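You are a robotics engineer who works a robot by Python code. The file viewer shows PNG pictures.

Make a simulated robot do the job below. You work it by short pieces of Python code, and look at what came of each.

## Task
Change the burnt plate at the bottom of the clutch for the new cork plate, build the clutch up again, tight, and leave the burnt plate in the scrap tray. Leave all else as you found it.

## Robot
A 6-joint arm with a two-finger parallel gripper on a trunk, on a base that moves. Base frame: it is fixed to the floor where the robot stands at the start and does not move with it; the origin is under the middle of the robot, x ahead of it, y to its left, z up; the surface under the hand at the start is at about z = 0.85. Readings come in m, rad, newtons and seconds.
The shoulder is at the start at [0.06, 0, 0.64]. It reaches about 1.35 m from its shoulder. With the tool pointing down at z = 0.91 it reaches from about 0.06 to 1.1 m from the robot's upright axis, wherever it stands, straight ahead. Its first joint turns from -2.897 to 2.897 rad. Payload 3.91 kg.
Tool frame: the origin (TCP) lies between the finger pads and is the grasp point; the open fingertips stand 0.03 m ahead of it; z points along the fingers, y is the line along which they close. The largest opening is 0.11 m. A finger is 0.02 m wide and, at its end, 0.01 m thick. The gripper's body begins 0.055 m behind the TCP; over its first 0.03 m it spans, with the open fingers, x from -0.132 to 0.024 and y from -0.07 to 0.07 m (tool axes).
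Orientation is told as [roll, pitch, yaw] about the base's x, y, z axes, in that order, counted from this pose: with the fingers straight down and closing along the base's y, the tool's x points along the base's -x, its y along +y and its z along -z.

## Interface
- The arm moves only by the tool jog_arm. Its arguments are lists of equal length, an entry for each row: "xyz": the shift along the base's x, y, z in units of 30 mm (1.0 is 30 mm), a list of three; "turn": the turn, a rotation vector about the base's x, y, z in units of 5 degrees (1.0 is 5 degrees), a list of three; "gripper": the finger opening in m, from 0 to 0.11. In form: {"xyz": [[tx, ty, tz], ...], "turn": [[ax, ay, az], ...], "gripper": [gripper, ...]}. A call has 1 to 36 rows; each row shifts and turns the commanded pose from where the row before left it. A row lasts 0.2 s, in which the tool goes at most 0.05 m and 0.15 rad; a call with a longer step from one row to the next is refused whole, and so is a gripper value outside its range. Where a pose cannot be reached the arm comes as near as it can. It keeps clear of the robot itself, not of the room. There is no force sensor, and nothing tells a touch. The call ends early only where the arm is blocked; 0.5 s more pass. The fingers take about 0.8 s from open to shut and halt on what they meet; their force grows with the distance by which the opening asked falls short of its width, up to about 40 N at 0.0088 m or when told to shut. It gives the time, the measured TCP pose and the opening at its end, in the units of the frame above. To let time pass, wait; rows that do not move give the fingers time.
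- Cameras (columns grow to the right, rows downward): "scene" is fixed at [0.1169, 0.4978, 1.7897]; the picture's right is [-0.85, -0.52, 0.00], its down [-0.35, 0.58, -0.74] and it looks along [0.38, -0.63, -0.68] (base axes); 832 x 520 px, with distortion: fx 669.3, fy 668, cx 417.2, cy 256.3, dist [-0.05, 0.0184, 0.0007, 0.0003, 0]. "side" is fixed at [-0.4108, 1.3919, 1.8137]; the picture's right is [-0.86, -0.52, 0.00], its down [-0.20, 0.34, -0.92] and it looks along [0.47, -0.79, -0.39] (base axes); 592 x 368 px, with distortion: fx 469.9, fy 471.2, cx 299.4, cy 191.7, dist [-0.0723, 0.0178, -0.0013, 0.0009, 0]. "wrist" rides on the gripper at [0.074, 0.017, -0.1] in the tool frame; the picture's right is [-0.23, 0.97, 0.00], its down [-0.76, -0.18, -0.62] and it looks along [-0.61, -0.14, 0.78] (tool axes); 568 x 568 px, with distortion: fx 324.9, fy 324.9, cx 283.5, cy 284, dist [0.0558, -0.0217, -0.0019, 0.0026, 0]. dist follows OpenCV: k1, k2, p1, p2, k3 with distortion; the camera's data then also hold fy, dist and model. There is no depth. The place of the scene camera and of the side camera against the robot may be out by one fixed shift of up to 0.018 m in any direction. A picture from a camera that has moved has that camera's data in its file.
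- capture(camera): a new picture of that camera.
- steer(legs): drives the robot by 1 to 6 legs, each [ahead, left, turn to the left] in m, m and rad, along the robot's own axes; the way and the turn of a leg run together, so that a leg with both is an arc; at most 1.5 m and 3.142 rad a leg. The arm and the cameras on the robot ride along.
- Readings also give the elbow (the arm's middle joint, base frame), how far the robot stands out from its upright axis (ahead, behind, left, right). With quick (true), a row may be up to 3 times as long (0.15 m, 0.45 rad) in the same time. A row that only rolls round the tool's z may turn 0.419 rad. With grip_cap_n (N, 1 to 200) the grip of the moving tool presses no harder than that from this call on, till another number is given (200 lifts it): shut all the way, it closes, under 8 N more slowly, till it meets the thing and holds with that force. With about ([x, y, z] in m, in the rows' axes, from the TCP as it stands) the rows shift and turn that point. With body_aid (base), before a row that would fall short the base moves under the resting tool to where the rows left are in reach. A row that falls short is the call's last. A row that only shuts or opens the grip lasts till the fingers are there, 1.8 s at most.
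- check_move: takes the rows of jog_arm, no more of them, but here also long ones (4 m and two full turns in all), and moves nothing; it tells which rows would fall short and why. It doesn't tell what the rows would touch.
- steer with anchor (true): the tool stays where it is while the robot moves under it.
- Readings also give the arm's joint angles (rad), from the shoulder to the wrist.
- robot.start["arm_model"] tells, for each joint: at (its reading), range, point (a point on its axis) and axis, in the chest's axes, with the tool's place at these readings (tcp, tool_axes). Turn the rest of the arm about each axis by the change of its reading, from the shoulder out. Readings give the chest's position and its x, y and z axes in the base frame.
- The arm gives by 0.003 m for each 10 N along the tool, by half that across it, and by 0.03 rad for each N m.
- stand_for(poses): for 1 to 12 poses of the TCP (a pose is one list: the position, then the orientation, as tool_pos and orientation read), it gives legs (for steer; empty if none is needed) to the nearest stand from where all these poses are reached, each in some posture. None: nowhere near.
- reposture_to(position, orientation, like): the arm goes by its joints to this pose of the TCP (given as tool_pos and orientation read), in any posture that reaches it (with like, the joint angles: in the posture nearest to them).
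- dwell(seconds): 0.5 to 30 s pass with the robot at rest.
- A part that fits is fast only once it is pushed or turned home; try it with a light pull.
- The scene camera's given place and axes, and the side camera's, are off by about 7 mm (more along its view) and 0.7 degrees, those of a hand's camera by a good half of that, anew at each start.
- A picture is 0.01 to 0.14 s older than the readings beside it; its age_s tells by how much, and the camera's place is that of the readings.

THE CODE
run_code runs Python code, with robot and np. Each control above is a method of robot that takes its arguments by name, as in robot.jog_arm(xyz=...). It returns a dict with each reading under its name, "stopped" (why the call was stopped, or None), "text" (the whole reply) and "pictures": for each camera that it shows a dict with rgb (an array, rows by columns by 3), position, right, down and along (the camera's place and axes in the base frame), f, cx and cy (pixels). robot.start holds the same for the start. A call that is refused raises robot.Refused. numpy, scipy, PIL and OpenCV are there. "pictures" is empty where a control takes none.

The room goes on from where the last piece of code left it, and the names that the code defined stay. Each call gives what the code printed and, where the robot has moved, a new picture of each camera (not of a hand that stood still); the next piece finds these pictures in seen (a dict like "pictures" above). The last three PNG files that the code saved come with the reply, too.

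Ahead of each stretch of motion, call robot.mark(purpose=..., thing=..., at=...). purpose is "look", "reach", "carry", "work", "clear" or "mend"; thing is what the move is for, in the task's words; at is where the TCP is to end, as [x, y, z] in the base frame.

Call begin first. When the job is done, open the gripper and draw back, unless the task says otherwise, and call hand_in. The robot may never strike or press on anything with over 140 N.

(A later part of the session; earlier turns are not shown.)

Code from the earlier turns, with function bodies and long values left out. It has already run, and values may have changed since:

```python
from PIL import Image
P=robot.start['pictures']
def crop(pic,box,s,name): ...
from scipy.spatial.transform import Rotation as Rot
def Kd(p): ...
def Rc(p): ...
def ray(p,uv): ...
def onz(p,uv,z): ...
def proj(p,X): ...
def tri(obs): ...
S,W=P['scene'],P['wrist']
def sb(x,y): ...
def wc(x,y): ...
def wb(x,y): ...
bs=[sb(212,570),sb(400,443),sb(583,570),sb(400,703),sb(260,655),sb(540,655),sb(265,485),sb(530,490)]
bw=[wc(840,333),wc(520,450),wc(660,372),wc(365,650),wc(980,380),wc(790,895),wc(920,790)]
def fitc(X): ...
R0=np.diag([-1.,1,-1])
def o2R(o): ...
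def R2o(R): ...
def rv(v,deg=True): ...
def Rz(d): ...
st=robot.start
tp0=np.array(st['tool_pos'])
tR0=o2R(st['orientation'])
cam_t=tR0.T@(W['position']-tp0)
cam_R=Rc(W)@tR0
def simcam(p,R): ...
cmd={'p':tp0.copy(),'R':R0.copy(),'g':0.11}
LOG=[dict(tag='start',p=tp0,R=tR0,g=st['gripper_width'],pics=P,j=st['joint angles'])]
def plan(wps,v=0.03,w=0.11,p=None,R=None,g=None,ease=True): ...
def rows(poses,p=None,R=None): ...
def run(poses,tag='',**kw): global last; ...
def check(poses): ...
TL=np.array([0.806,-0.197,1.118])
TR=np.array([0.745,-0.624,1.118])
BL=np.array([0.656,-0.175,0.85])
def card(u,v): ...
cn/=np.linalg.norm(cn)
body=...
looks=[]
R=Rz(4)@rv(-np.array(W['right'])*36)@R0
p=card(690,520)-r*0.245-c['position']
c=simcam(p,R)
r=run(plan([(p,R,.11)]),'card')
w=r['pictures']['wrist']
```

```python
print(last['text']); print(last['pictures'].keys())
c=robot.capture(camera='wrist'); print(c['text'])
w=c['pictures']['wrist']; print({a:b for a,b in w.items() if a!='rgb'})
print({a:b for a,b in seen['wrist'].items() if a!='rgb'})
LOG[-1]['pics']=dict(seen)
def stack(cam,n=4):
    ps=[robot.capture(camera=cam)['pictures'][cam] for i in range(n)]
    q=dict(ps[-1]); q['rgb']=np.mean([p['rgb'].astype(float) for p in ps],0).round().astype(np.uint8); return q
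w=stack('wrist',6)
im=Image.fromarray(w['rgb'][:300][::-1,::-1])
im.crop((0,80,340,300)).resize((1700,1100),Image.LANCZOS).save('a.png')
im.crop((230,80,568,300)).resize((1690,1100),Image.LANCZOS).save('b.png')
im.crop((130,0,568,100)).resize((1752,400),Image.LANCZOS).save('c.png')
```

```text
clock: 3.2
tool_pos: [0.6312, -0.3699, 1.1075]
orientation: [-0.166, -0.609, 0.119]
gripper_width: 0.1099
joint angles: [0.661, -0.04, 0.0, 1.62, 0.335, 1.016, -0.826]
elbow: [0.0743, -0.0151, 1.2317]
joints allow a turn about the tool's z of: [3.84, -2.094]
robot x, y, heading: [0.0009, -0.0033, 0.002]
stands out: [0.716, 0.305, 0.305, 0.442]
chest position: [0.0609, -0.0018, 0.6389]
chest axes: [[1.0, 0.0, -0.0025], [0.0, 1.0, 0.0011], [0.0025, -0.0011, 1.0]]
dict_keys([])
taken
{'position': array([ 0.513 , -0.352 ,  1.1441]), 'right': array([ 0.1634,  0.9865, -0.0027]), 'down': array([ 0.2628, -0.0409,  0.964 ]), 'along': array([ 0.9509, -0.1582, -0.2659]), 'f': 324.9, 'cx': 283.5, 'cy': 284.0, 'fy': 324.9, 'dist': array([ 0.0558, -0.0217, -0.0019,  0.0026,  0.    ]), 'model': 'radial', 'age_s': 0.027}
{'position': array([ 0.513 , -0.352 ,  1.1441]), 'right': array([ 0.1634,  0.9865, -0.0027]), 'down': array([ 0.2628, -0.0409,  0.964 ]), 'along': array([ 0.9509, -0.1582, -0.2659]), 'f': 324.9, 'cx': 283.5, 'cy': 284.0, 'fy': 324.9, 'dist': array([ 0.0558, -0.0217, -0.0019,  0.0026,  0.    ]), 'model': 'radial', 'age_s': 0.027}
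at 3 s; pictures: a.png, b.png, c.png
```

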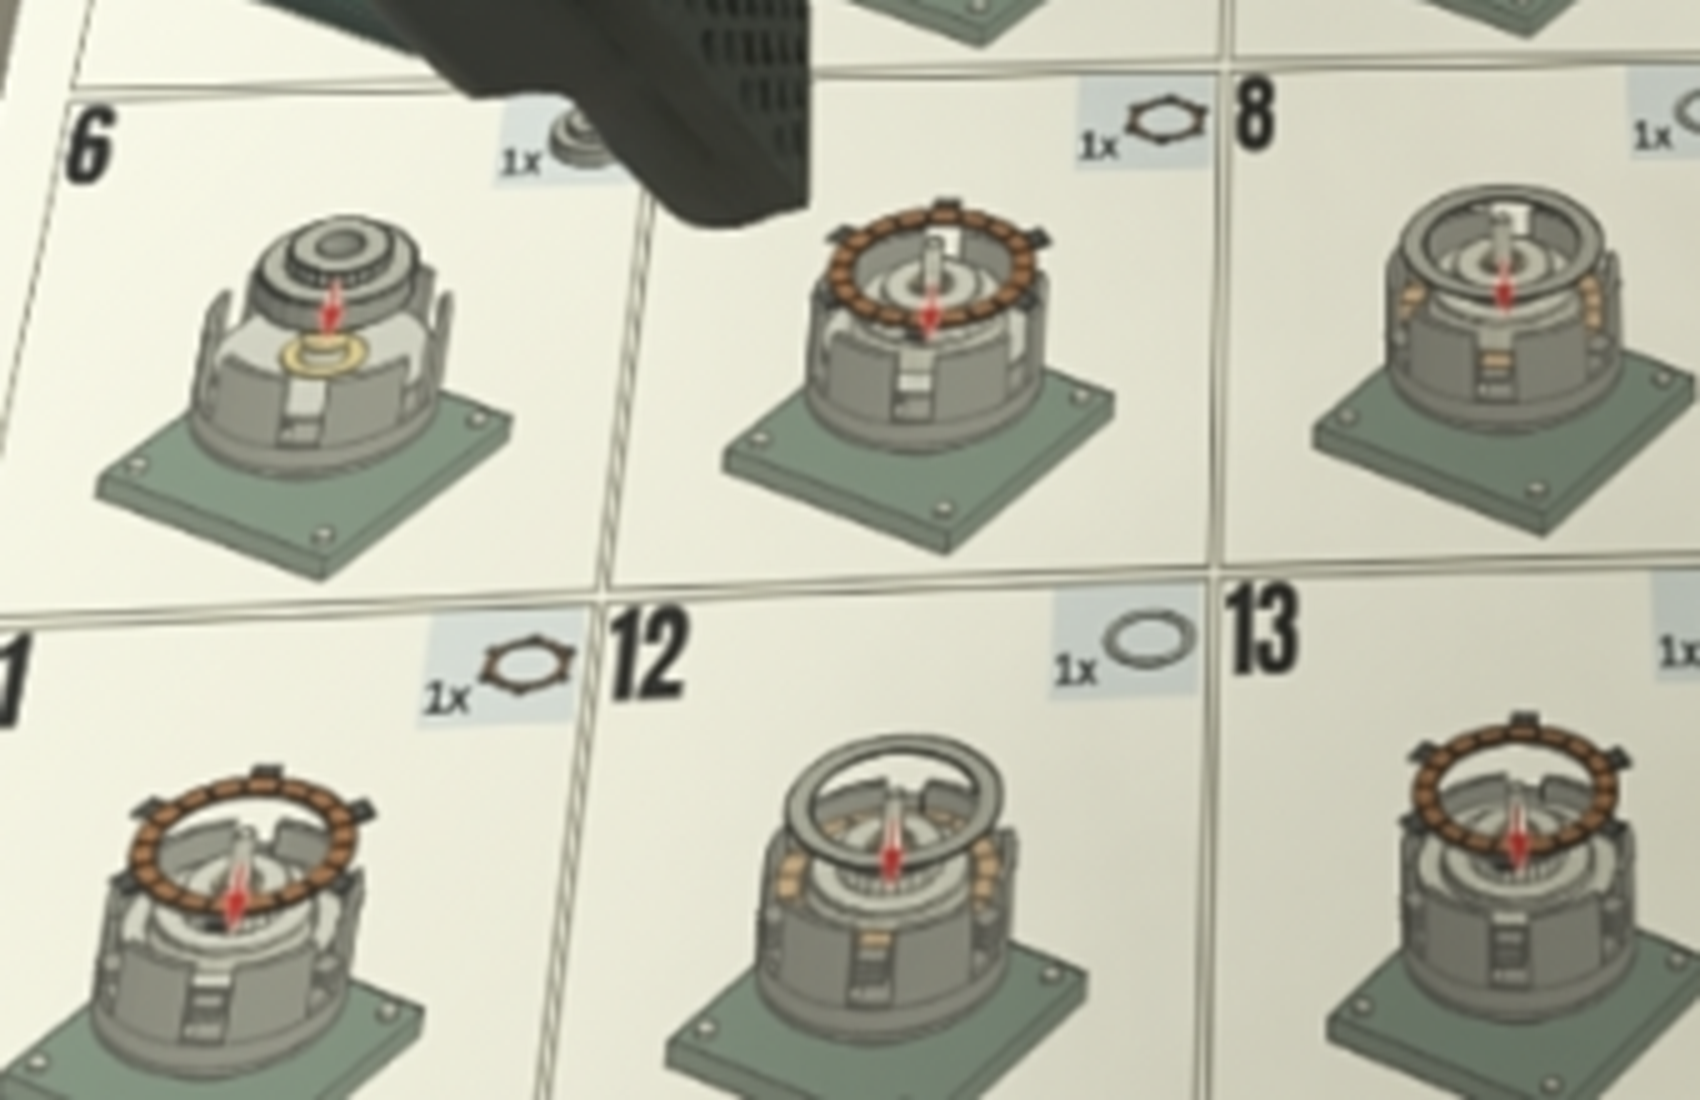

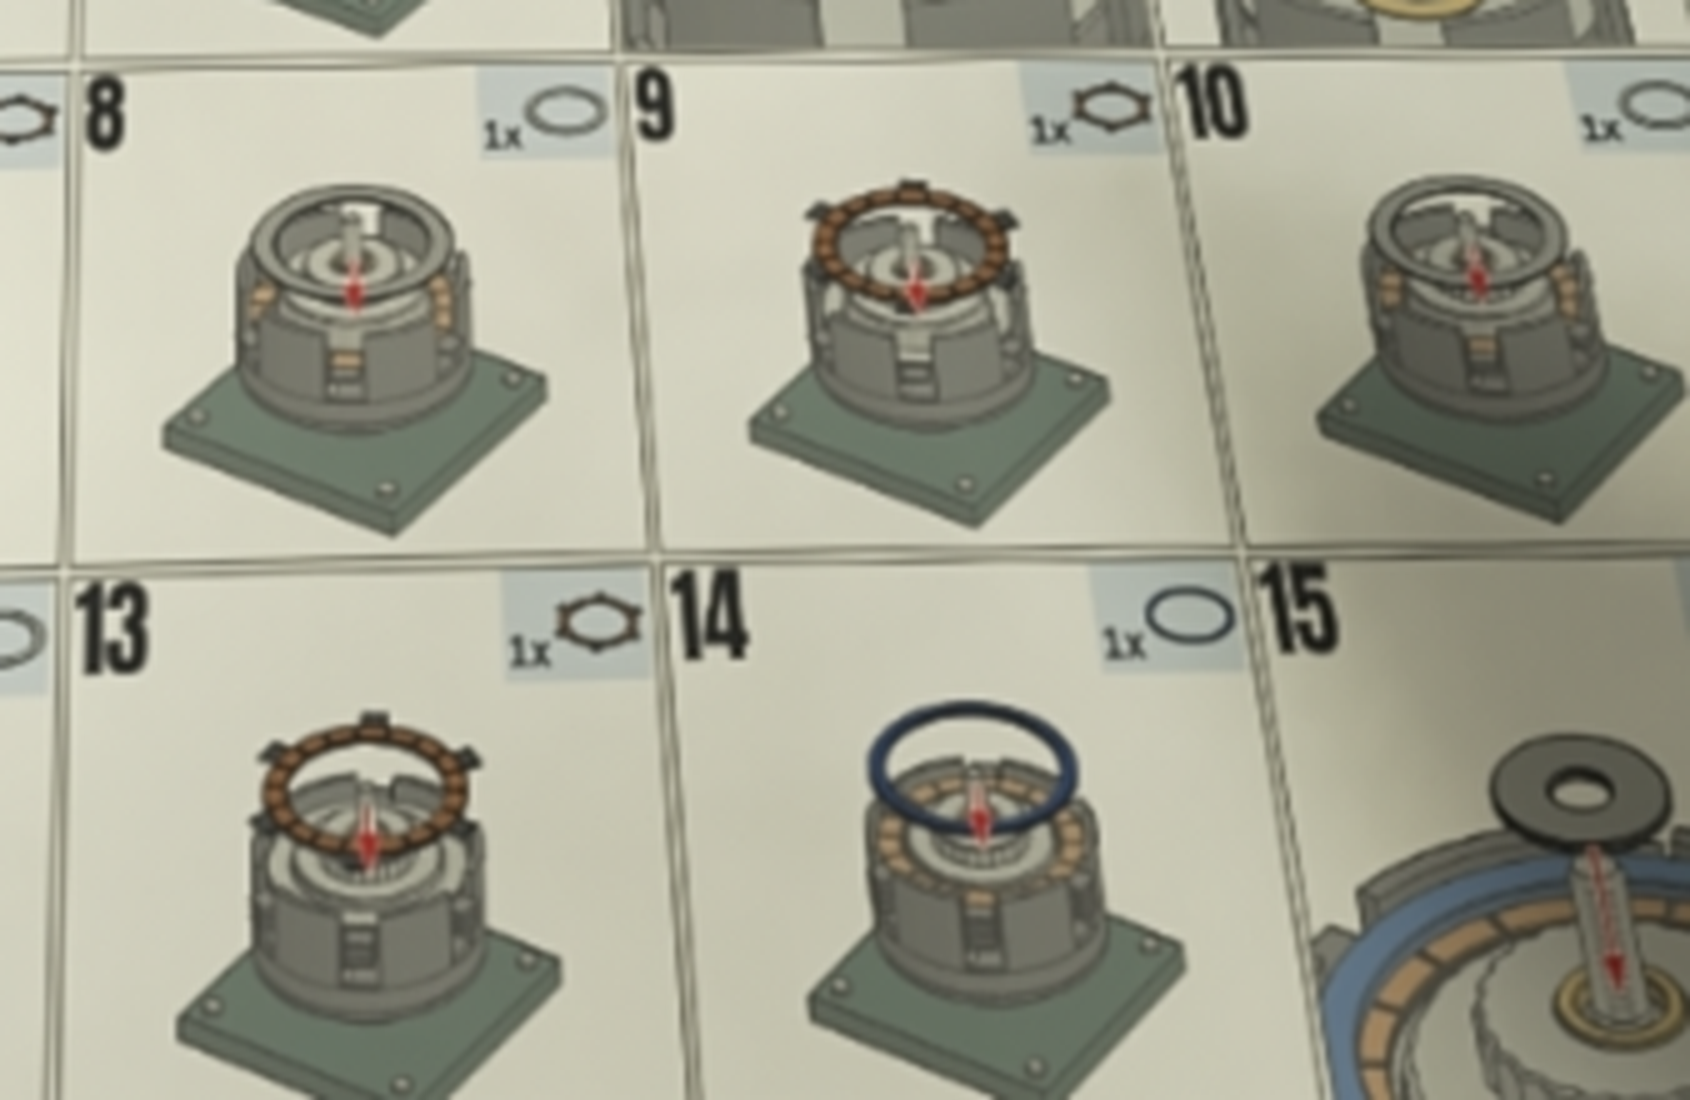

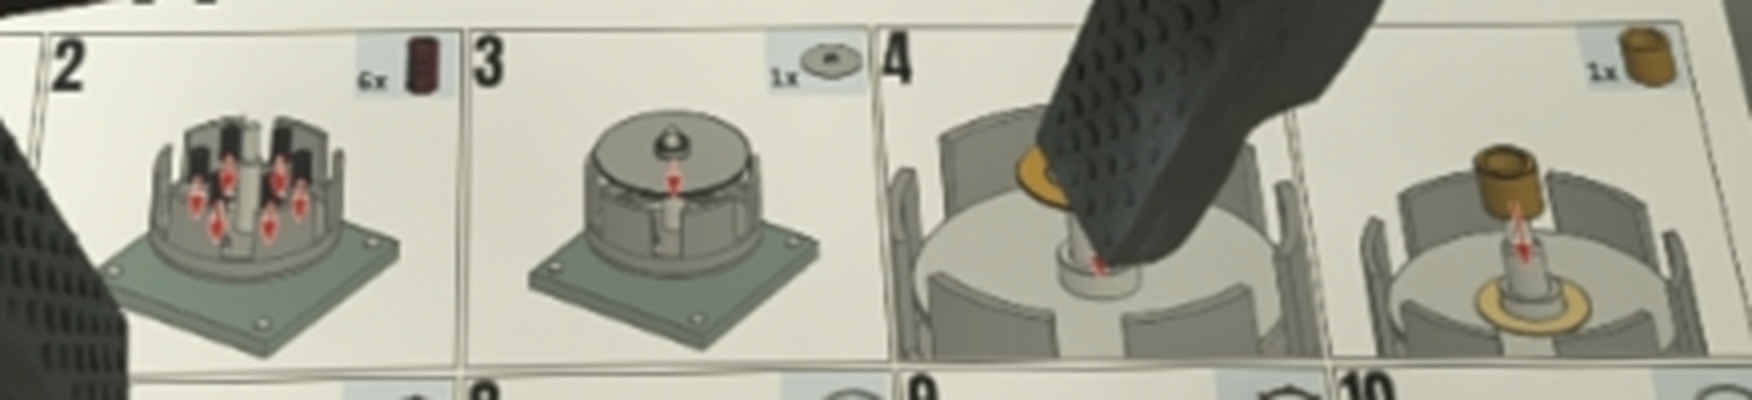

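```python
from PIL import ImageDraw
L=LOG[-1]; w=seen['wrist']
print(L['R'].T@(w['position']-L['p']), Rc(w)@L['R'])
def show(pic,box,s,name,pts=(),lines=(),gamma=1.0,grid=0):
    a=pic['rgb']
    if gamma!=1: a=(255*(a/255.)**gamma).astype(np.uint8)
    im=Image.fromarray(a).crop(box); im=im.resize((int(im.width*s),int(im.height*s)),Image.BICUBIC); d=ImageDraw.Draw(im)
    f=lambda uv:((uv[0]+.5-box[0])*s,(uv[1]+.5-box[1])*s)
    if grid:
        for x in range(-(-box[0]//grid)*grid,box[2],grid):
            X=f((x,0))[0]; d.line([(X,0),(X,8)],fill=(255,255,0)); d.text((X+2,8),str(x),fill=(255,255,0))
        for y in range(-(-box[1]//grid)*grid,box[3],grid):
            Y=f((0,y))[1]; d.line([(0,Y),(8,Y)],fill=(255,255,0)); d.text((10,Y-5),str(y),fill=(255,255,0))
    for l in lines: d.line([f(u) for u in l],fill=(255,0,0),width=1)
    for u in pts:
        x,y=f(u); d.ellipse([x-2,y-2,x+2,y+2],outline=(0,255,0))
    if name: im.save(name)
    return im
tc=dict(W,position=cam_t,right=cam_R[0],down=cam_R[1],along=cam_R[2])
ln=[]
for sg in (1,-1):
    y=sg*.055
    ln.append(proj(tc,[(.01,y,-.03),(.01,y,.03),(-.01,y,.03),(-.01,y,-.03)]))
    ln.append(proj(tc,[(.01,y,.03),(.01,y+sg*.01,.03),(.01,y+sg*.01,-.03)]))
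w=stack('wrist',4)
show(w,(385,155,568,310),7,'a.png',lines=ln,gamma=.55)
show(w,(40,215,200,375),7,'b.png',lines=ln,gamma=.55)
print(np.array_equal(robot.capture(camera='wrist')['pictures']['wrist']['rgb'],robot.capture(camera='wrist')['pictures']['wrist']['rgb']))
```

```text
[ 0.0736  0.0155 -0.0999] [[-0.2276  0.9737  0.0011]
 [-0.7615 -0.1773 -0.6235]
 [-0.6069 -0.1428  0.7818]]
False
at 3 s; pictures: a.png, b.png
```

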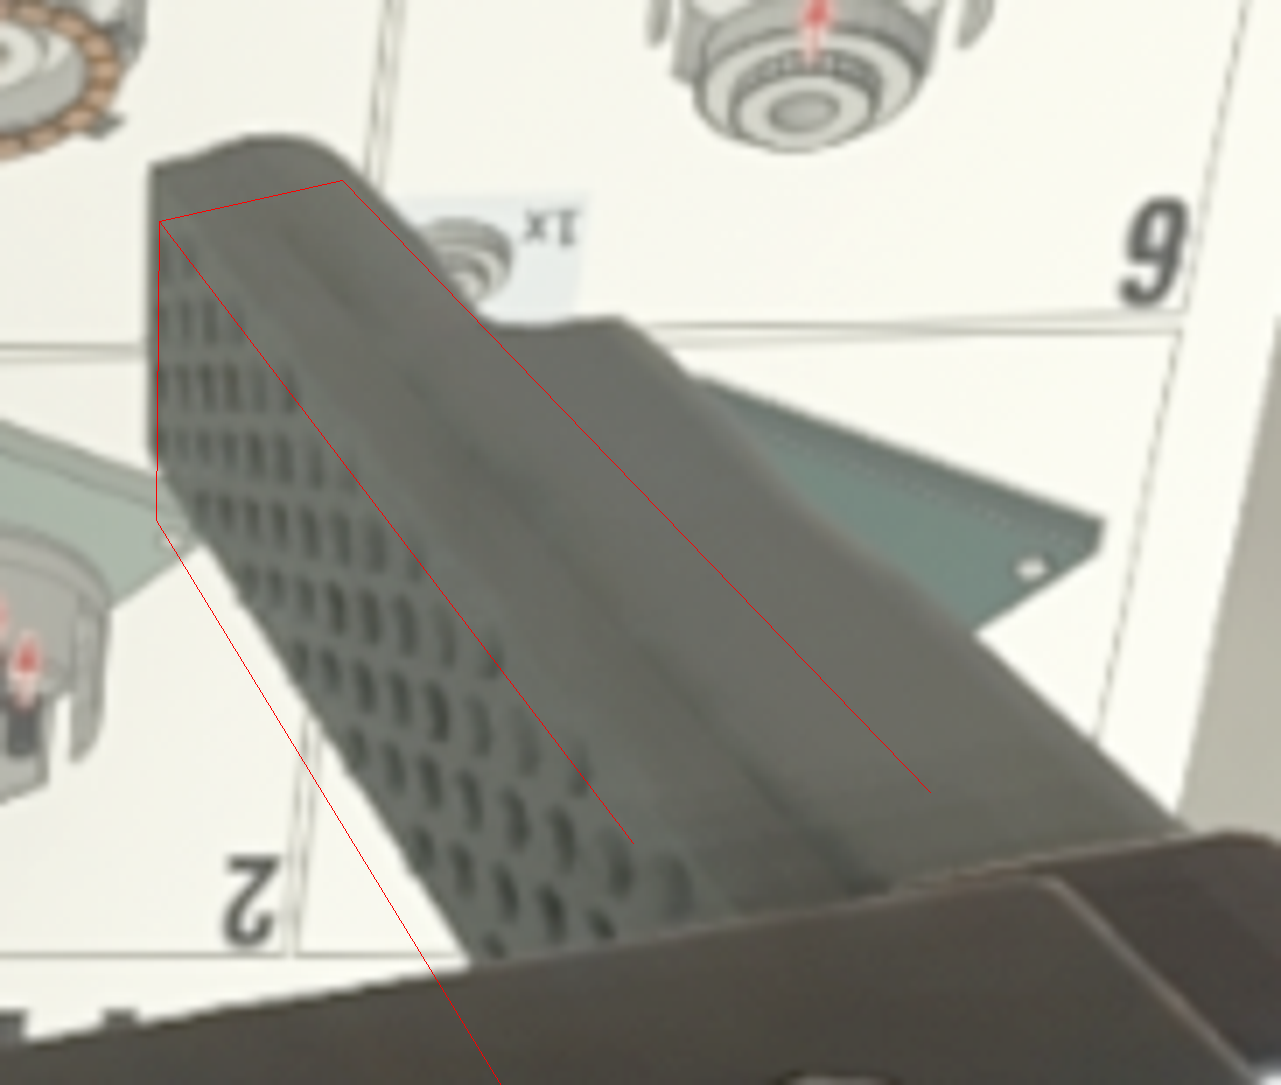

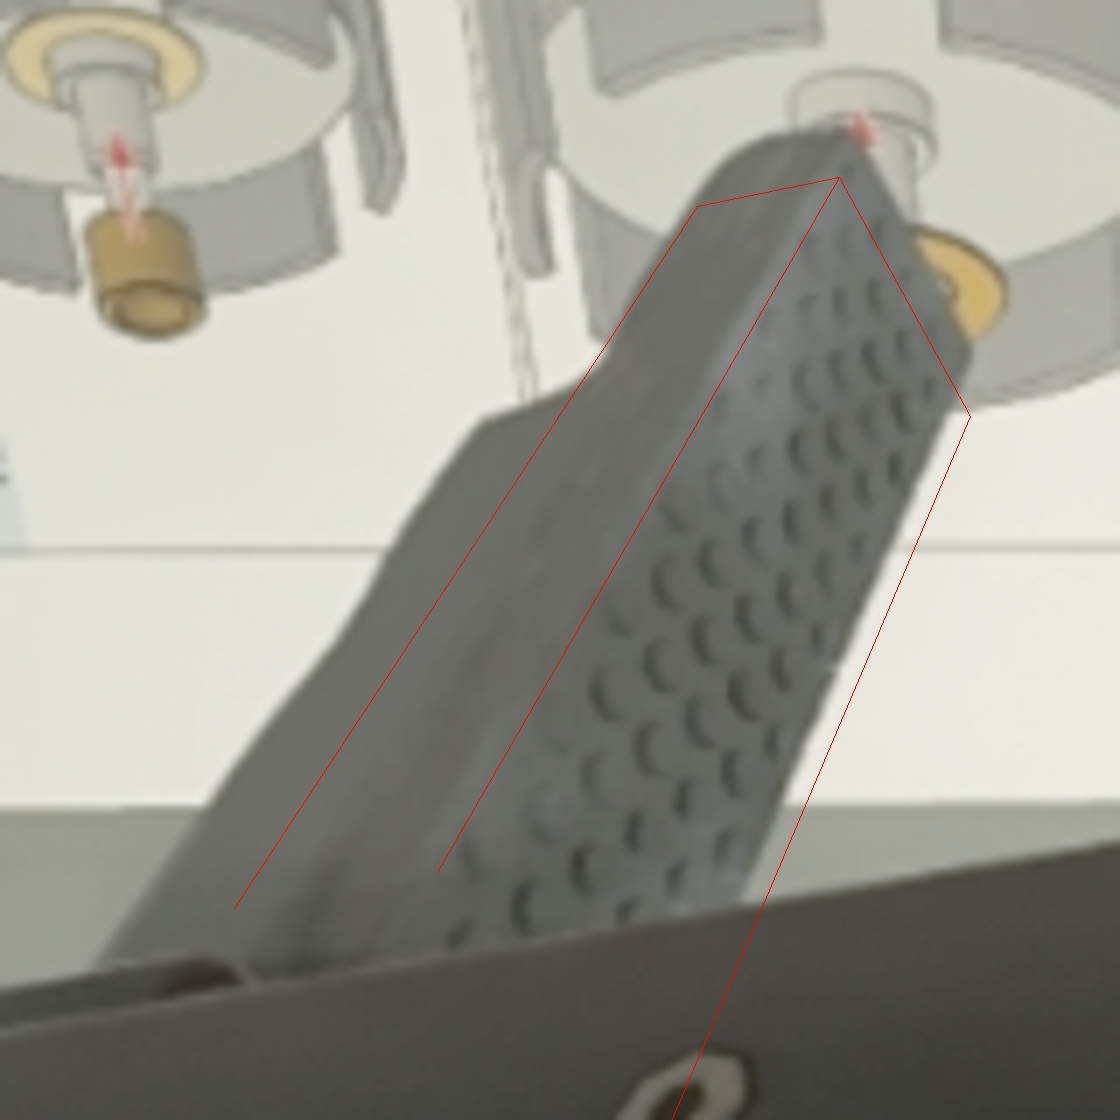

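```python
def snap(n=4,cams=('wrist','scene')):
    d={c:stack(c,n) for c in cams}; LOG[-1]['pics']=d; return d
LOG[1]['pics']['wrist']=w
Rb=Rz(-8)@R0
robot.mark(purpose='reach',thing='brass cap of the clutch',at=[0.505,-0.268,0.985])
r=run(plan([((0.505,-0.268,1.035),Rb,.11)]),'above cap')
d=snap(); w=d['wrist']
L=LOG[-1]; print(L['R'].T@(w['position']-L['p']), cmd['R'].T@(w['position']-cmd['p']))
show(w,(130,20,450,320),4.5,'a.png',gamma=.8,grid=20);
```

```text
2 above cap t 5.5 pos [ 0.5043 -0.2661  1.0357] err mm [-0.7  1.9  0.7] rot err deg [ 0.01  0.06 -0.08] grip 0.1099 stopped None j [ 0.54 -0.13  0.    1.78 -0.    1.5  -0.4 ]
[ 0.0742  0.0183 -0.1013] [ 0.075   0.0202 -0.1021]
at 6 s; pictures: scene, wrist, side, a.png
```

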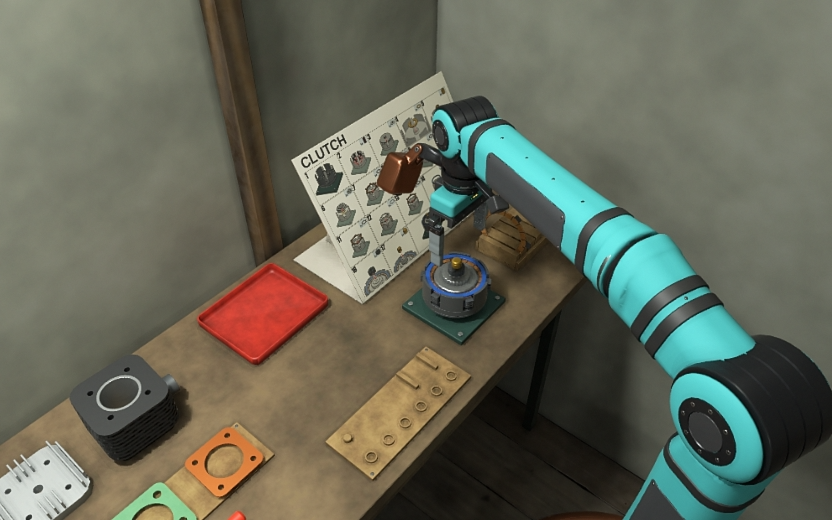

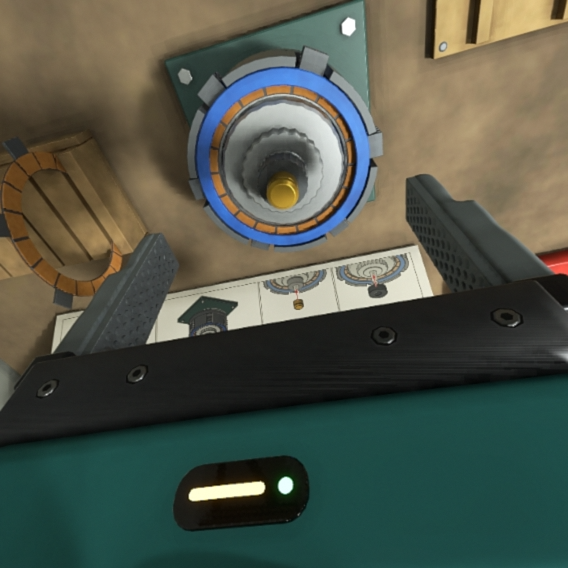

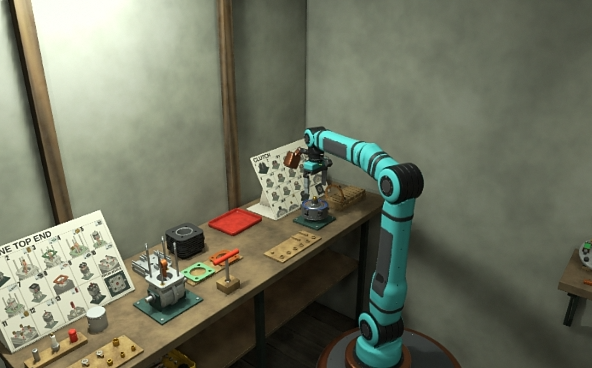

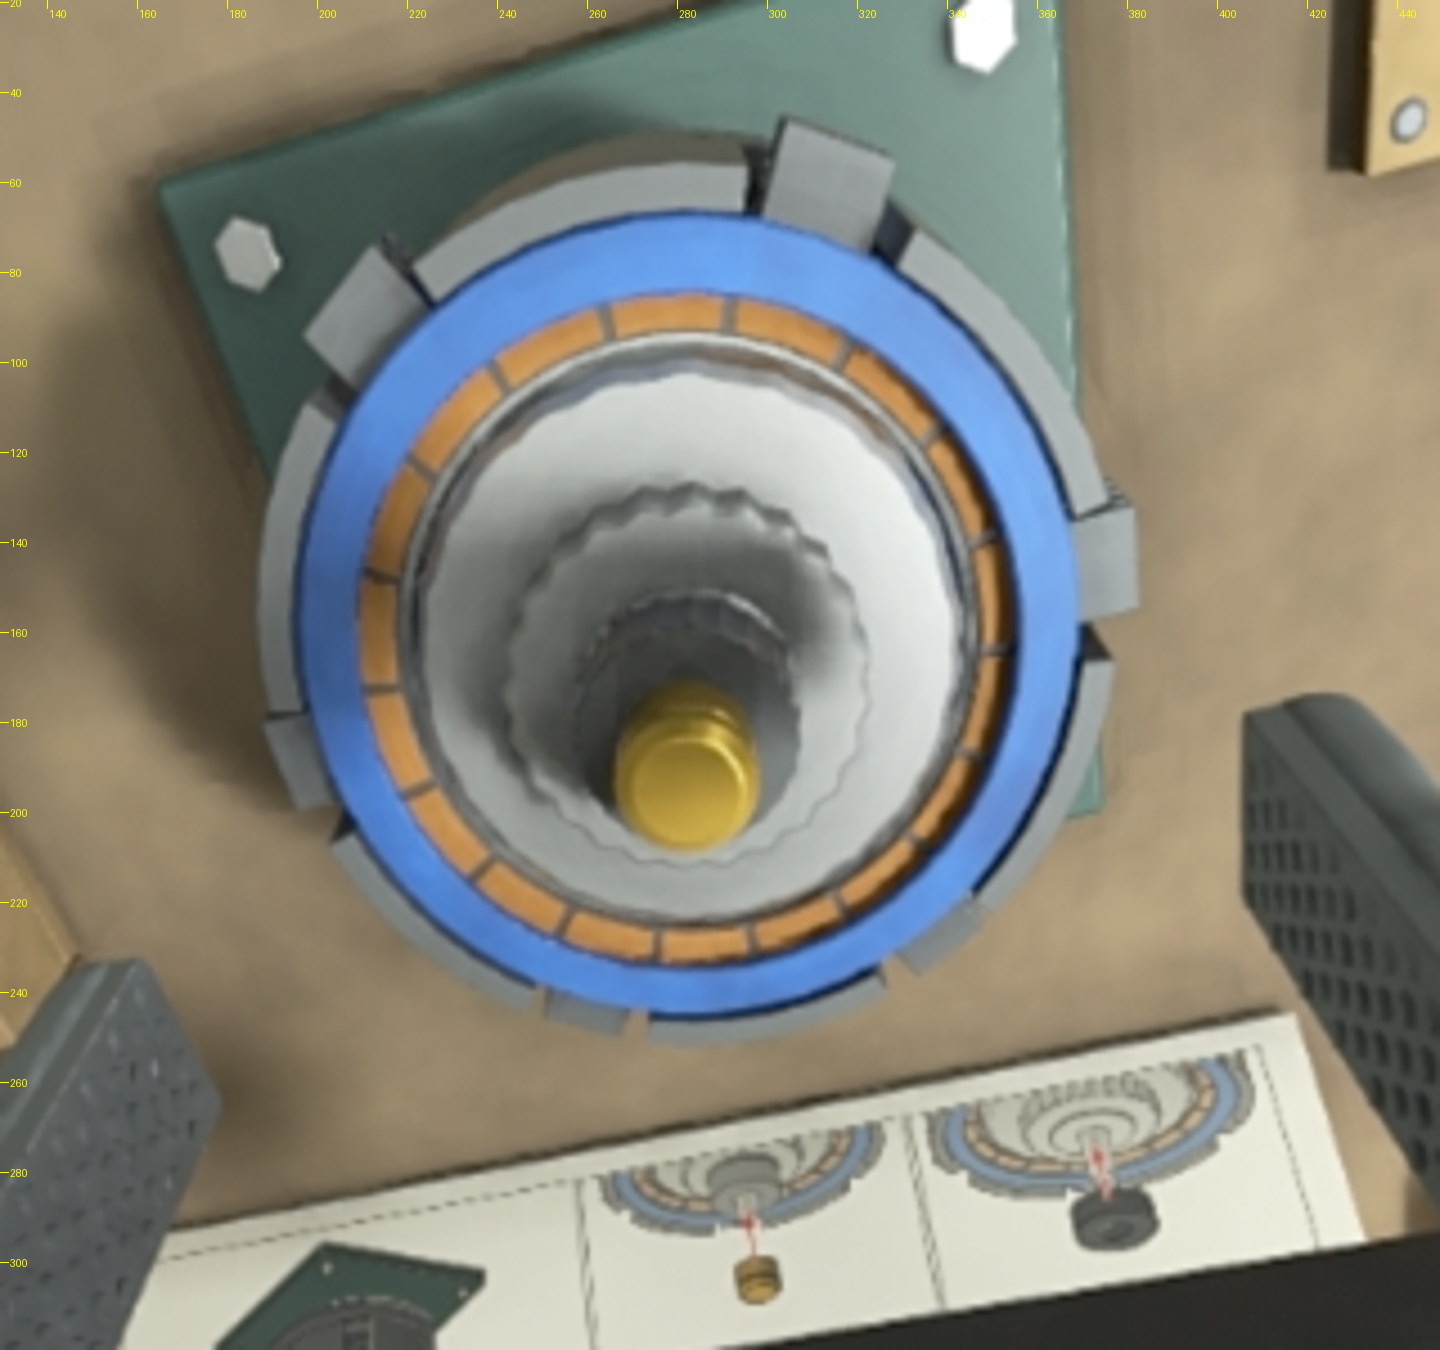

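```python
AM=robot.start['arm_model']
def fk(j,rd):
    Rm=np.eye(3);t=np.zeros(3)
    for i in range(7):
        a=np.array(AM['axis'][i],float)
        if not a.any(): continue
        Q=rv(a/np.linalg.norm(a)*(j[i]-AM['at'][i]),False);pt=np.array(AM['point'][i])
        t=t+Rm@(pt-Q@pt);Rm=Rm@Q
    C=np.array(rd['chest axes']).T
    return np.array(rd['chest position'])+C@(Rm@AM['tcp']+t), C@Rm@np.array(AM['tool_axes']).T
ct=np.array([0.074,0.017,-0.1])
for L in LOG:
    w=L['pics']['wrist']; Rt=Rc(w).T@cam_R; pc=w['position']-Rt@ct
    print(L['tag'],'read',L['p'],'cam',pc,'fk',fk(L['j'],robot.start)[0],'cmd',L.get('cp'), 'drot',np.degrees(Rot.from_matrix(Rt@L['R'].T).as_rotvec()))
print(last['text'])
W0=LOG[0]['pics']['wrist'];W2=LOG[2]['pics']['wrist']
show(W0,(380,60,568,250),7,'a.png',grid=10)
show(W2,(0,110,180,345),6,'b.png',grid=10)
show(W0,(180,120,340,345),6,'c.png',grid=10);
```

```text
start read [ 0.4236 -0.4395  1.0992] cam [ 0.4249 -0.4387  1.0987] fk [ 0.4207 -0.4383  1.1006] cmd None drot [-0.  0.  0.]
card read [ 0.6312 -0.3699  1.1075] cam [ 0.6316 -0.3716  1.1078] fk [ 0.6285 -0.3712  1.1095] cmd [ 0.6329 -0.3731  1.1071] drot [-0.0939  0.0422 -0.1033]
above cap read [ 0.5043 -0.2661  1.0357] cam [ 0.504  -0.265   1.0369] fk [ 0.5016 -0.2661  1.0361] cmd [ 0.505 -0.268  1.035] drot [-0.0371  0.1302 -0.063 ]
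clock: 5.5
tool_pos: [0.5043, -0.2661, 1.0357]
orientation: [0.0, 0.001, -0.141]
gripper_width: 0.1099
joint angles: [0.539, -0.134, 0.0, 1.775, -0.002, 1.501, -0.398]
elbow: [0.0297, 0.0194, 1.2358]
joints allow a turn about the tool's z of: [3.316, -2.618]
robot x, y, heading: [0.0009, -0.0033, 0.002]
stands out: [0.647, 0.305, 0.305, 0.336]
chest position: [0.0607, -0.0016, 0.6389]
chest axes: [[1.0, 0.0, -0.0022], [0.0, 1.0, 0.0007], [0.0022, -0.0007, 1.0]]
at 6 s; pictures: a.png, b.png, c.png
```

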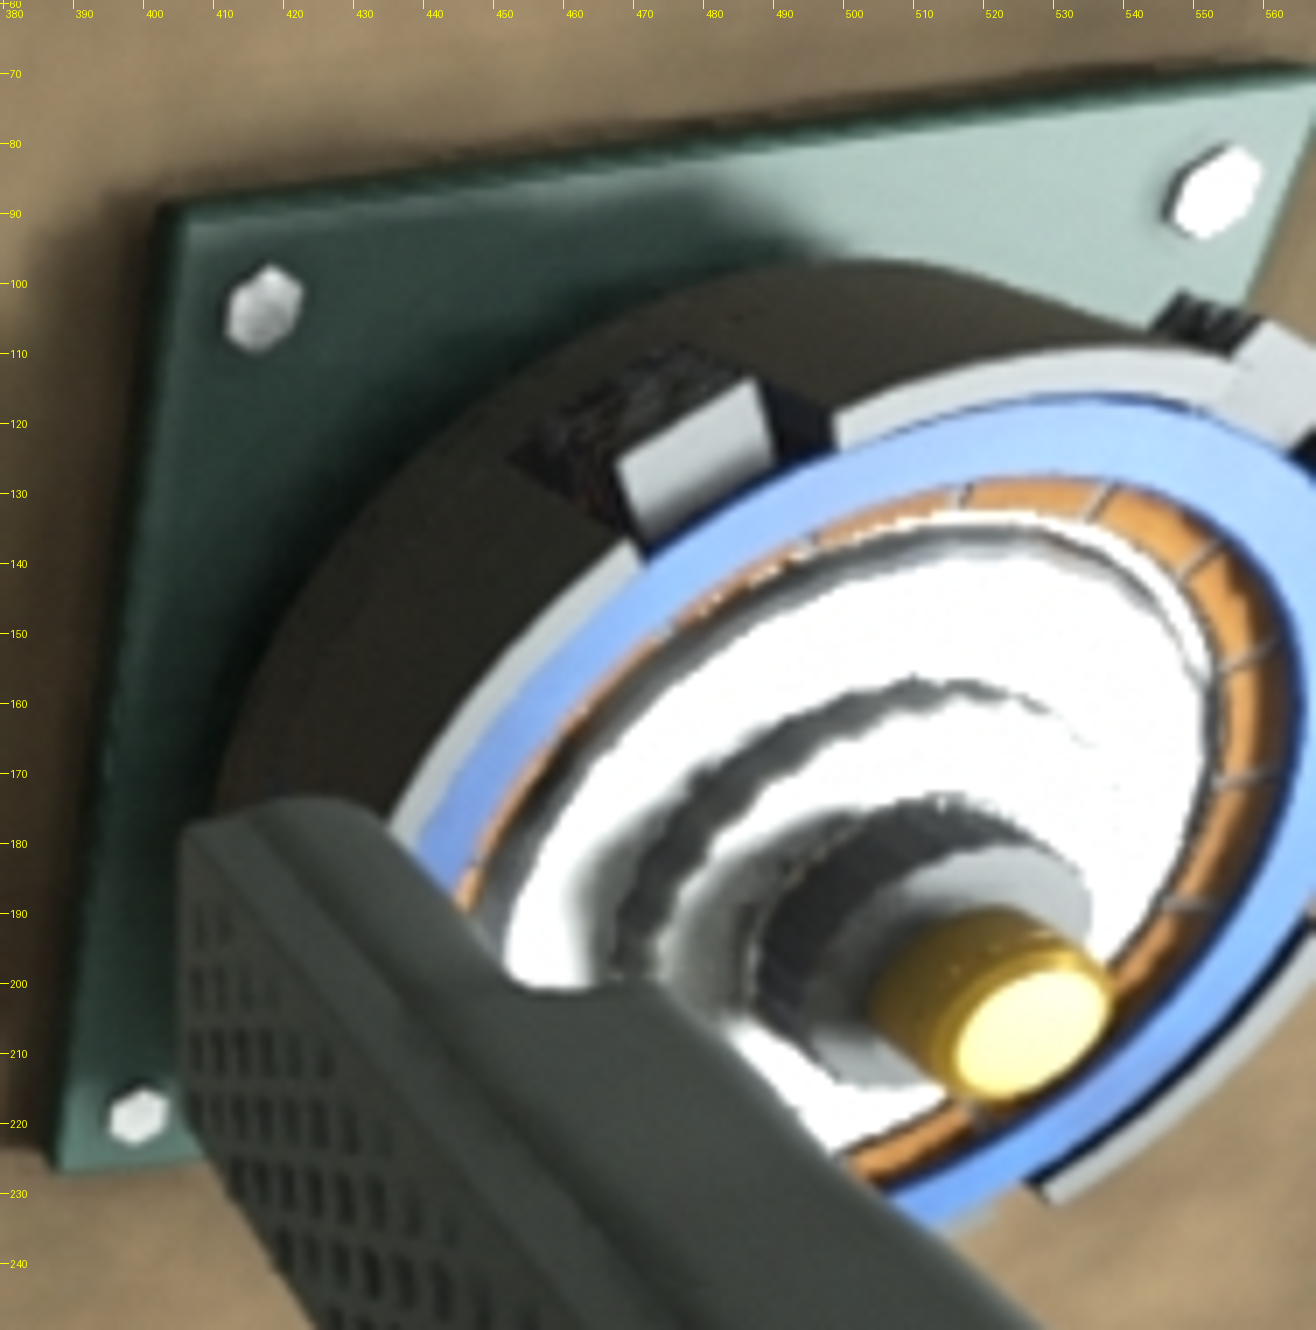

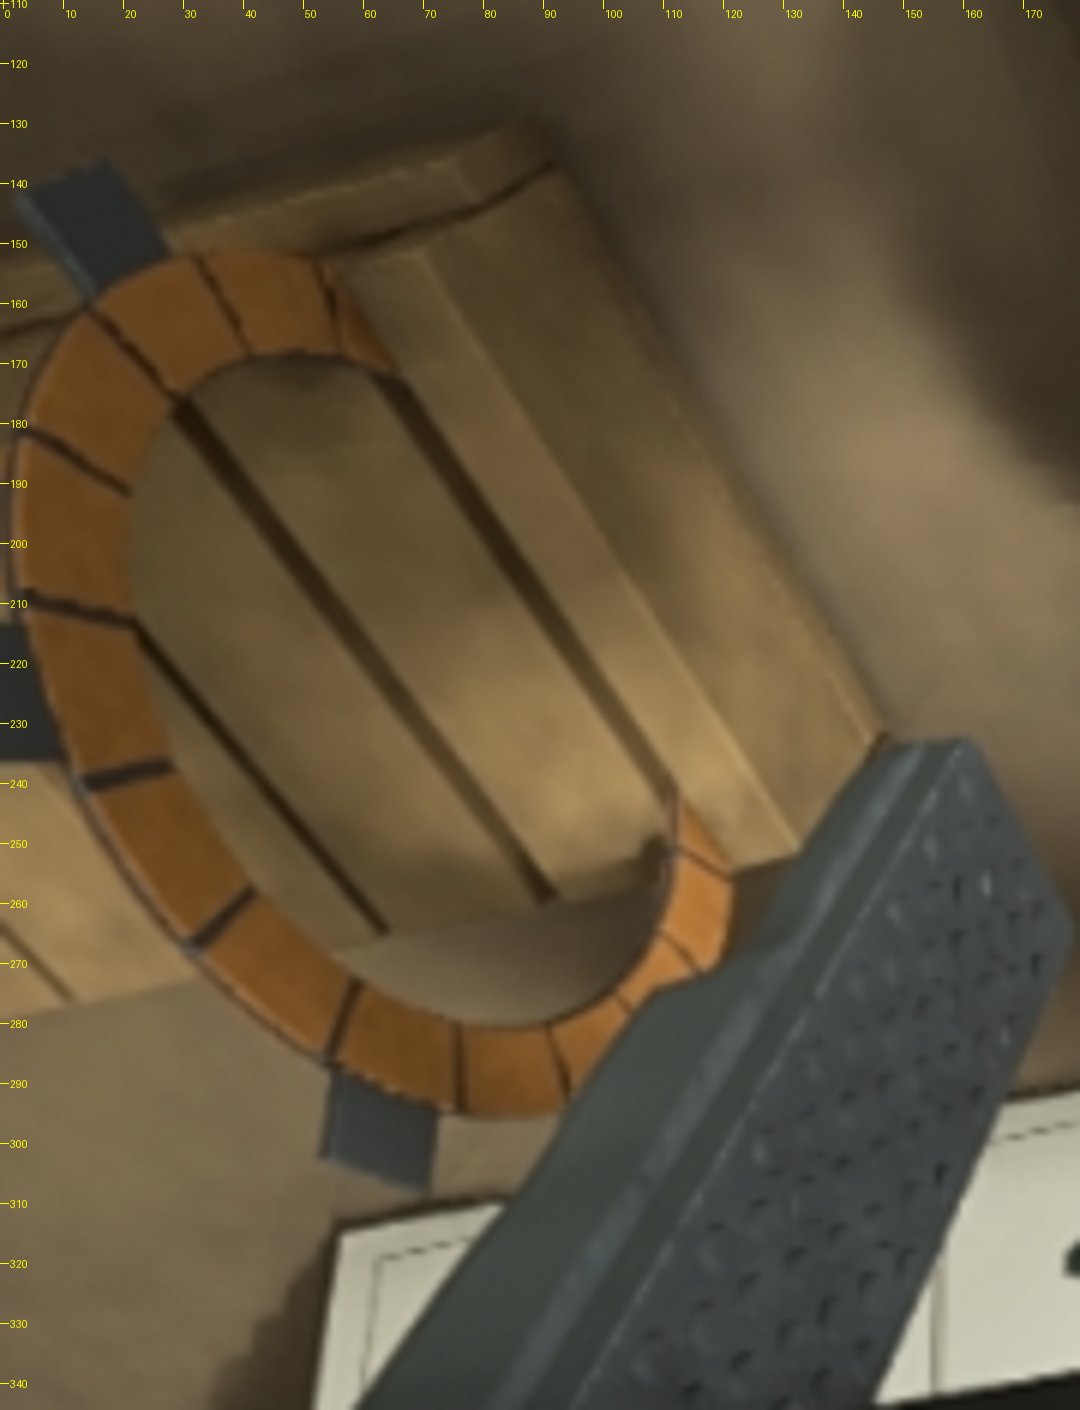

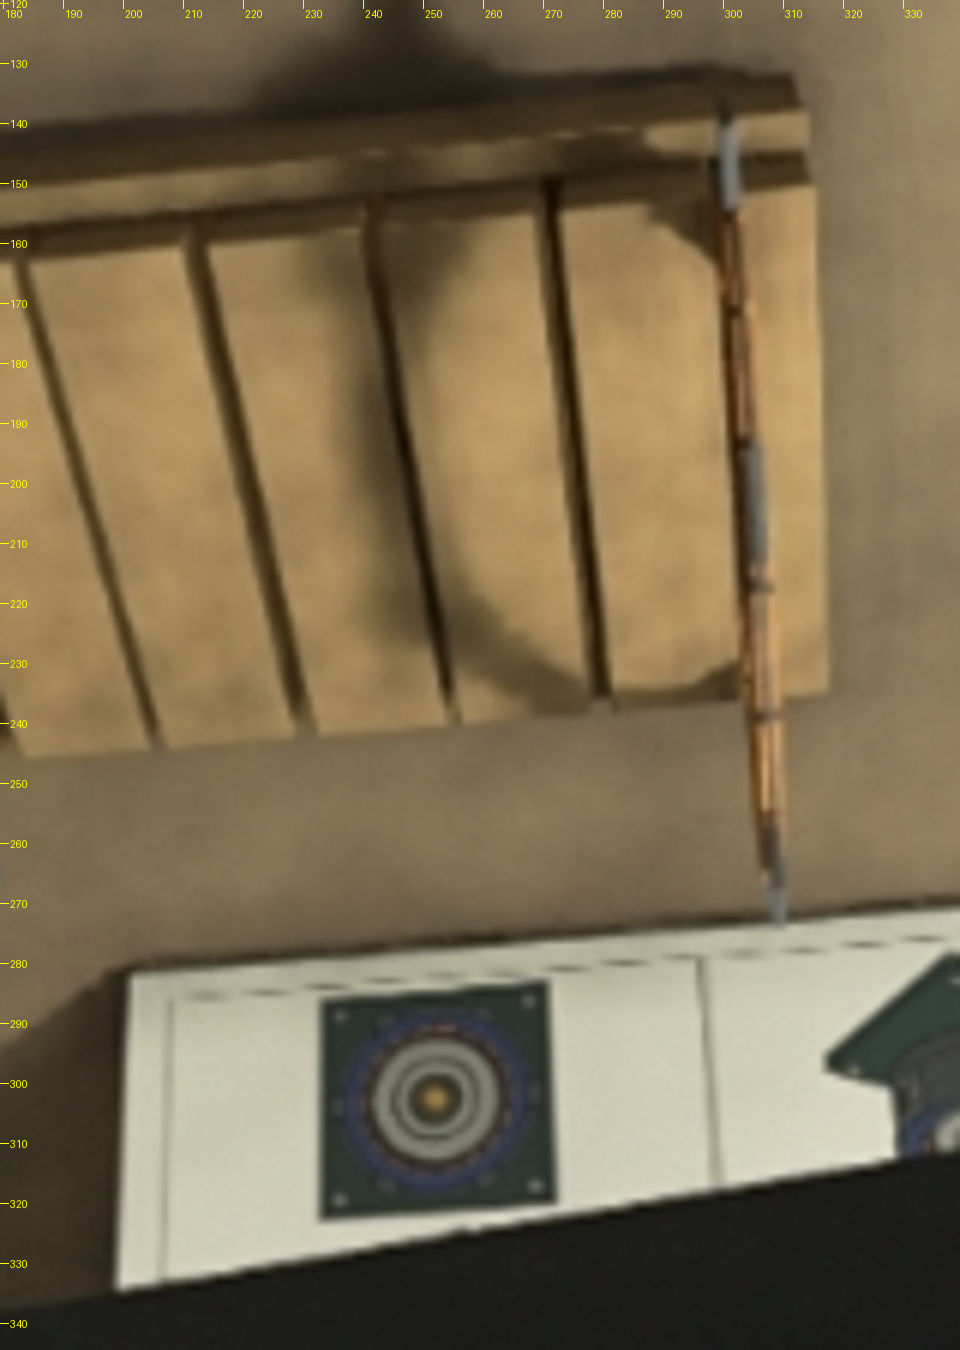

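```python
from scipy.optimize import least_squares
def cp(box,s): return lambda x,y:(box[0]+x/s-.5,box[1]+y/s-.5)
a0=cp((380,60),7);c0=cp((180,120),6);a2=cp((130,20),4.5);b2=cp((0,110),6);s0=cp((390,180),6)
def r1(off,s): return lambda x,y:(567-(off[0]+x/s-.5),299-(off[1]+y/s-.5))
a1=r1((0,80),5);b1=r1((230,80),5)
OBS=[] # (view, name, uv, sigma)
def add(v,f,d,sig=0.5):
    for k,uv in d.items(): OBS.append((v,k,np.array(f(*uv)),sig))
add(0,a0,dict(bA=(265,308),bB=(1216,192),bC=(139,1116),cap=(1032,1035),t1a=(616,464),t1b=(753,379),t2a=(1266,321),w1=(623,541),w2=(834,414)))
add(0,c0,dict(rk1=(815,187),rk2=(830,690),cBR=(131,974),fa=(435,1098),dr1=(950,955),dr2=(853,1070)))
add(2,a2,dict(bA=(247,254),bB=(983,30),cap=(685,792),t1a=(304,336),t1b=(378,245),t2a=(783,118),w1=(308,400),w2=(414,268),dr1=(325,1243),scr=(1409,120),cBL=(1294,1013)))
add(2,b2,dict(rk1=(420,252),rk2=(803,853),cBR=(340,1236)))
add('S',s0,dict(bA=(645,705),bB=(422,923),cap=(400,483),rk1=(757,457),rk2=(540,343),cBR=(605,103),fa=(461,110),scr=(218,1018),dr1=(200,355)),0.7)
add('S',lambda x,y:(x,y),dict(cBL=(362,303)),1)
GR=[(1,a1(1225,65),2,1),(1,a1(602,595),1,2),(1,a1(1213,573),2,2),(1,b1(618,57),3,1),(1,b1(1160,55),4,1),(1,b1(657,557),3,2),(1,b1(1243,552),4,2),(2,a2(908,1115),1,3.99),(2,a2(580,1180),2,3.99),(0,c0(700,958),3.5,3.99)]
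fR=cp((385,155),7);fL=cp((40,215),7)
FING=[((.01,.055,.03),fR(149,164)),((-.01,.055,.03),fR(149,452)),((.01,-.055,.03),fL(851,130)),((-.01,-.055,.03),fL(977,355))]
FLINE=[((-.01,.055),fR(470,962)),((-.01,.055),fR(310,710)),((-.01,-.055),fL(742,902)),((-.01,-.055),fL(858,630))]
cam_R0=Rot.from_matrix(cam_R).as_matrix()
def basepose(i):
    L=LOG[i]; w=L['pics']['wrist']; Rt=Rot.from_matrix(Rc(w).T@cam_R0).as_matrix(); pc=w['position']-Rt@ct
    Rm=Rot.from_matrix([Rt,L['R']]).mean().as_matrix()
    p=(pc+L['p'])/2
    if 'cp' in L: p=(pc+L['p']+2*(L['cp']+OFF))/4
    return p,Rm
OFF=np.array([-.0006,.0017,.0005])
def mkcam(p,R,he,base=W):
    A=rv(he[3:],False)@cam_R0@R.T
    return dict(base,position=p+R@(ct+he[:3]),right=A[0],down=A[1],along=A[2])
def scam(se,base=S):
    A=rv(se[3:],False)@Rot.from_matrix(Rc(S)).as_matrix(); return dict(base,position=S['position']+se[:3],right=A[0],down=A[1],along=A[2])
def BA(verbose=True):
    global HE,SE,PT,VP
    views=sorted({o[0] for o in OBS if o[0]!='S'}|{g[0] for g in GR})
    names=[n for n in sorted({o[1] for o in OBS}) if sum(o[1]==n for o in OBS)>=2]
    bp={v:basepose(v) for v in views}
    cams={v:mkcam(*bp[v],np.zeros(6)) for v in views};cams['S']=scam(np.array([-.01,.02,0,0,0,0]))
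    X0=[tri([(cams[o[0]],o[2]) for o in OBS if o[1]==n])[0] for n in names]
    ex=(TR-TL)/np.linalg.norm(TR-TL);ey=(BL-TL)/np.linalg.norm(BL-TL);Rg=Rot.from_matrix(np.c_[ex,ey,np.cross(ex,ey)]).as_matrix()
    x0=np.r_[np.zeros(12),np.zeros(6*len(views)),card(35,125),0,0,0,.082,.068,np.ravel(X0)]
    nv=len(views)
    def unpack(x):
        he=x[:6];cams={v:mkcam(bp[v][0]+x[12+6*i:15+6*i],rv(x[15+6*i:18+6*i],False)@bp[v][1],he) for i,v in enumerate(views)};cams['S']=scam(x[6:12])
        return he,cams,x[12+6*nv:20+6*nv],dict(zip(names,x[20+6*nv:].reshape(-1,3)))
    def res(x,dbg=False):
        he,cams,g,pt=unpack(x);r=[he[:3]/.003,he[3:]/.005,x[6:9]/.015,x[9:12]/.01,(x[12:12+6*nv].reshape(-1,6)/[.0006,.0006,.0006,.0015,.0015,.0015]).ravel()]
        for v,n,uv,s in OBS:
            if n in pt:
                e=proj(cams[v],pt[n])[0]-uv; r.append(e/s)
                if dbg and np.abs(e).max()>2*s: print('  big',v,n,e)
        G=rv(g[3:6],False)@Rg
        for v,uv,i,j in GR:
            e=proj(cams[v],g[:3]+G@[i*g[6],j*g[7],0])[0]-uv; r.append(e/.6)
            if dbg and np.abs(e).max()>1: print('  grid',v,i,j,e)
        for n in ('cBR','cBL','fa','dr1'): r.append([(pt[n]-g[:3])@G[:,2]/.001])
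        tc=mkcam(np.zeros(3),np.eye(3),he)
        for X,uv in FING:
            e=proj(tc,X)[0]-uv; r.append(e/.8)
            if dbg: print('  fing',X,e)
        for X,uv in FLINE:
            n=np.cross(np.array([X[0],X[1],0])-tc['position'],[0,0,1]);n/=np.linalg.norm(n); r.append([ray(tc,uv)[0]@n*325/.8])
            if dbg: print('  fline',r[-1][0]*.8)
        return np.concatenate(r)
    s=least_squares(res,x0,x_scale=0.001,loss='soft_l1',f_scale=2)
    HE,cams,g,PT=unpack(s.x);SE=s.x[6:12];VP=cams
    C=np.linalg.inv(s.jac.T@s.jac);sd=np.sqrt(np.diag(C))
    if verbose:
        res(s.x,True);print('cost',s.cost,len(s.fun));print('HE',HE[:3]*1e3,np.degrees(HE[3:]),'sd',sd[:3]*1e3,np.degrees(sd[3:6]));print('SE',SE[:3]*1e3,np.degrees(SE[3:]))
        print(np.round(s.x[12:12+6*nv].reshape(-1,6)*1e3,1))
        for i,n in enumerate(names): print(n,PT[n],np.round(sd[20+6*nv+3*i:23+6*nv+3*i]*1e3,1))
BA()
```

```text
big S dr1 [14.3018 -3.1863]
  fing (0.01, 0.055, 0.03) [ 0.3025 -0.9291]
  fing (-0.01, 0.055, 0.03) [-0.1382  0.9023]
  fing (0.01, -0.055, 0.03) [-0.4469 -1.6582]
  fing (-0.01, -0.055, 0.03) [0.1091 0.7028]
  fline 0.3846420243891334
  fline 0.3995393981275
  fline -0.3976196156871071
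  fline -0.53083642546908
cost 55.978460783444646 140
HE [-3.3752 -0.0896 -3.3187] [ 0.0299 -0.114  -0.0744] sd [0.4881 0.4597 0.5543] [0.2176 0.1623 0.1202]
SE [ -2.252    3.444  -10.9937] [0.6045 0.202  0.269 ]
[[-0.1 -0.   0.1 -0.2 -0.4  0.1]
 [-0.2 -0.  -0.2 -0.1  0.3  0.1]
 [ 0.3  0.   0.   0.3 -0.1 -0.1]]
bA [ 0.4412 -0.3159  0.8617] [0.9 0.8 1.8]
bB [ 0.457  -0.2009  0.8614] [0.9 0.9 2.1]
cBL [ 0.6531 -0.1757  0.8515] [1.8 1.1 2.4]
cBR [ 0.5967 -0.5933  0.852 ] [1.6 1.7 2.2]
cap [ 0.5065 -0.2666  0.967 ] [0.8 0.6 1.3]
dr1 [ 0.6272 -0.4107  0.8599] [1.5 1.  1.9]
fa [ 0.6236 -0.5269  0.882 ] [1.6 1.3 2. ]
rk1 [ 0.4515 -0.4137  0.8864] [0.9 0.9 1.6]
rk2 [ 0.5398 -0.4255  0.8865] [1.1 0.9 1.7]
scr [ 0.4923 -0.1424  0.8565] [1.1 1.2 2.5]
t1a [ 0.4505 -0.297   0.9229] [0.7 0.6 1.4]
t1b [ 0.4454 -0.2836  0.9223] [0.7 0.6 1.5]
t2a [ 0.4519 -0.2331  0.9237] [0.8 0.7 1.7]
w1 [ 0.4563 -0.2984  0.9298] [0.7 0.6 1.4]
w2 [ 0.4485 -0.2789  0.9306] [0.7 0.6 1.4]
at 6 s; pictures: none, as the robot has not moved
```

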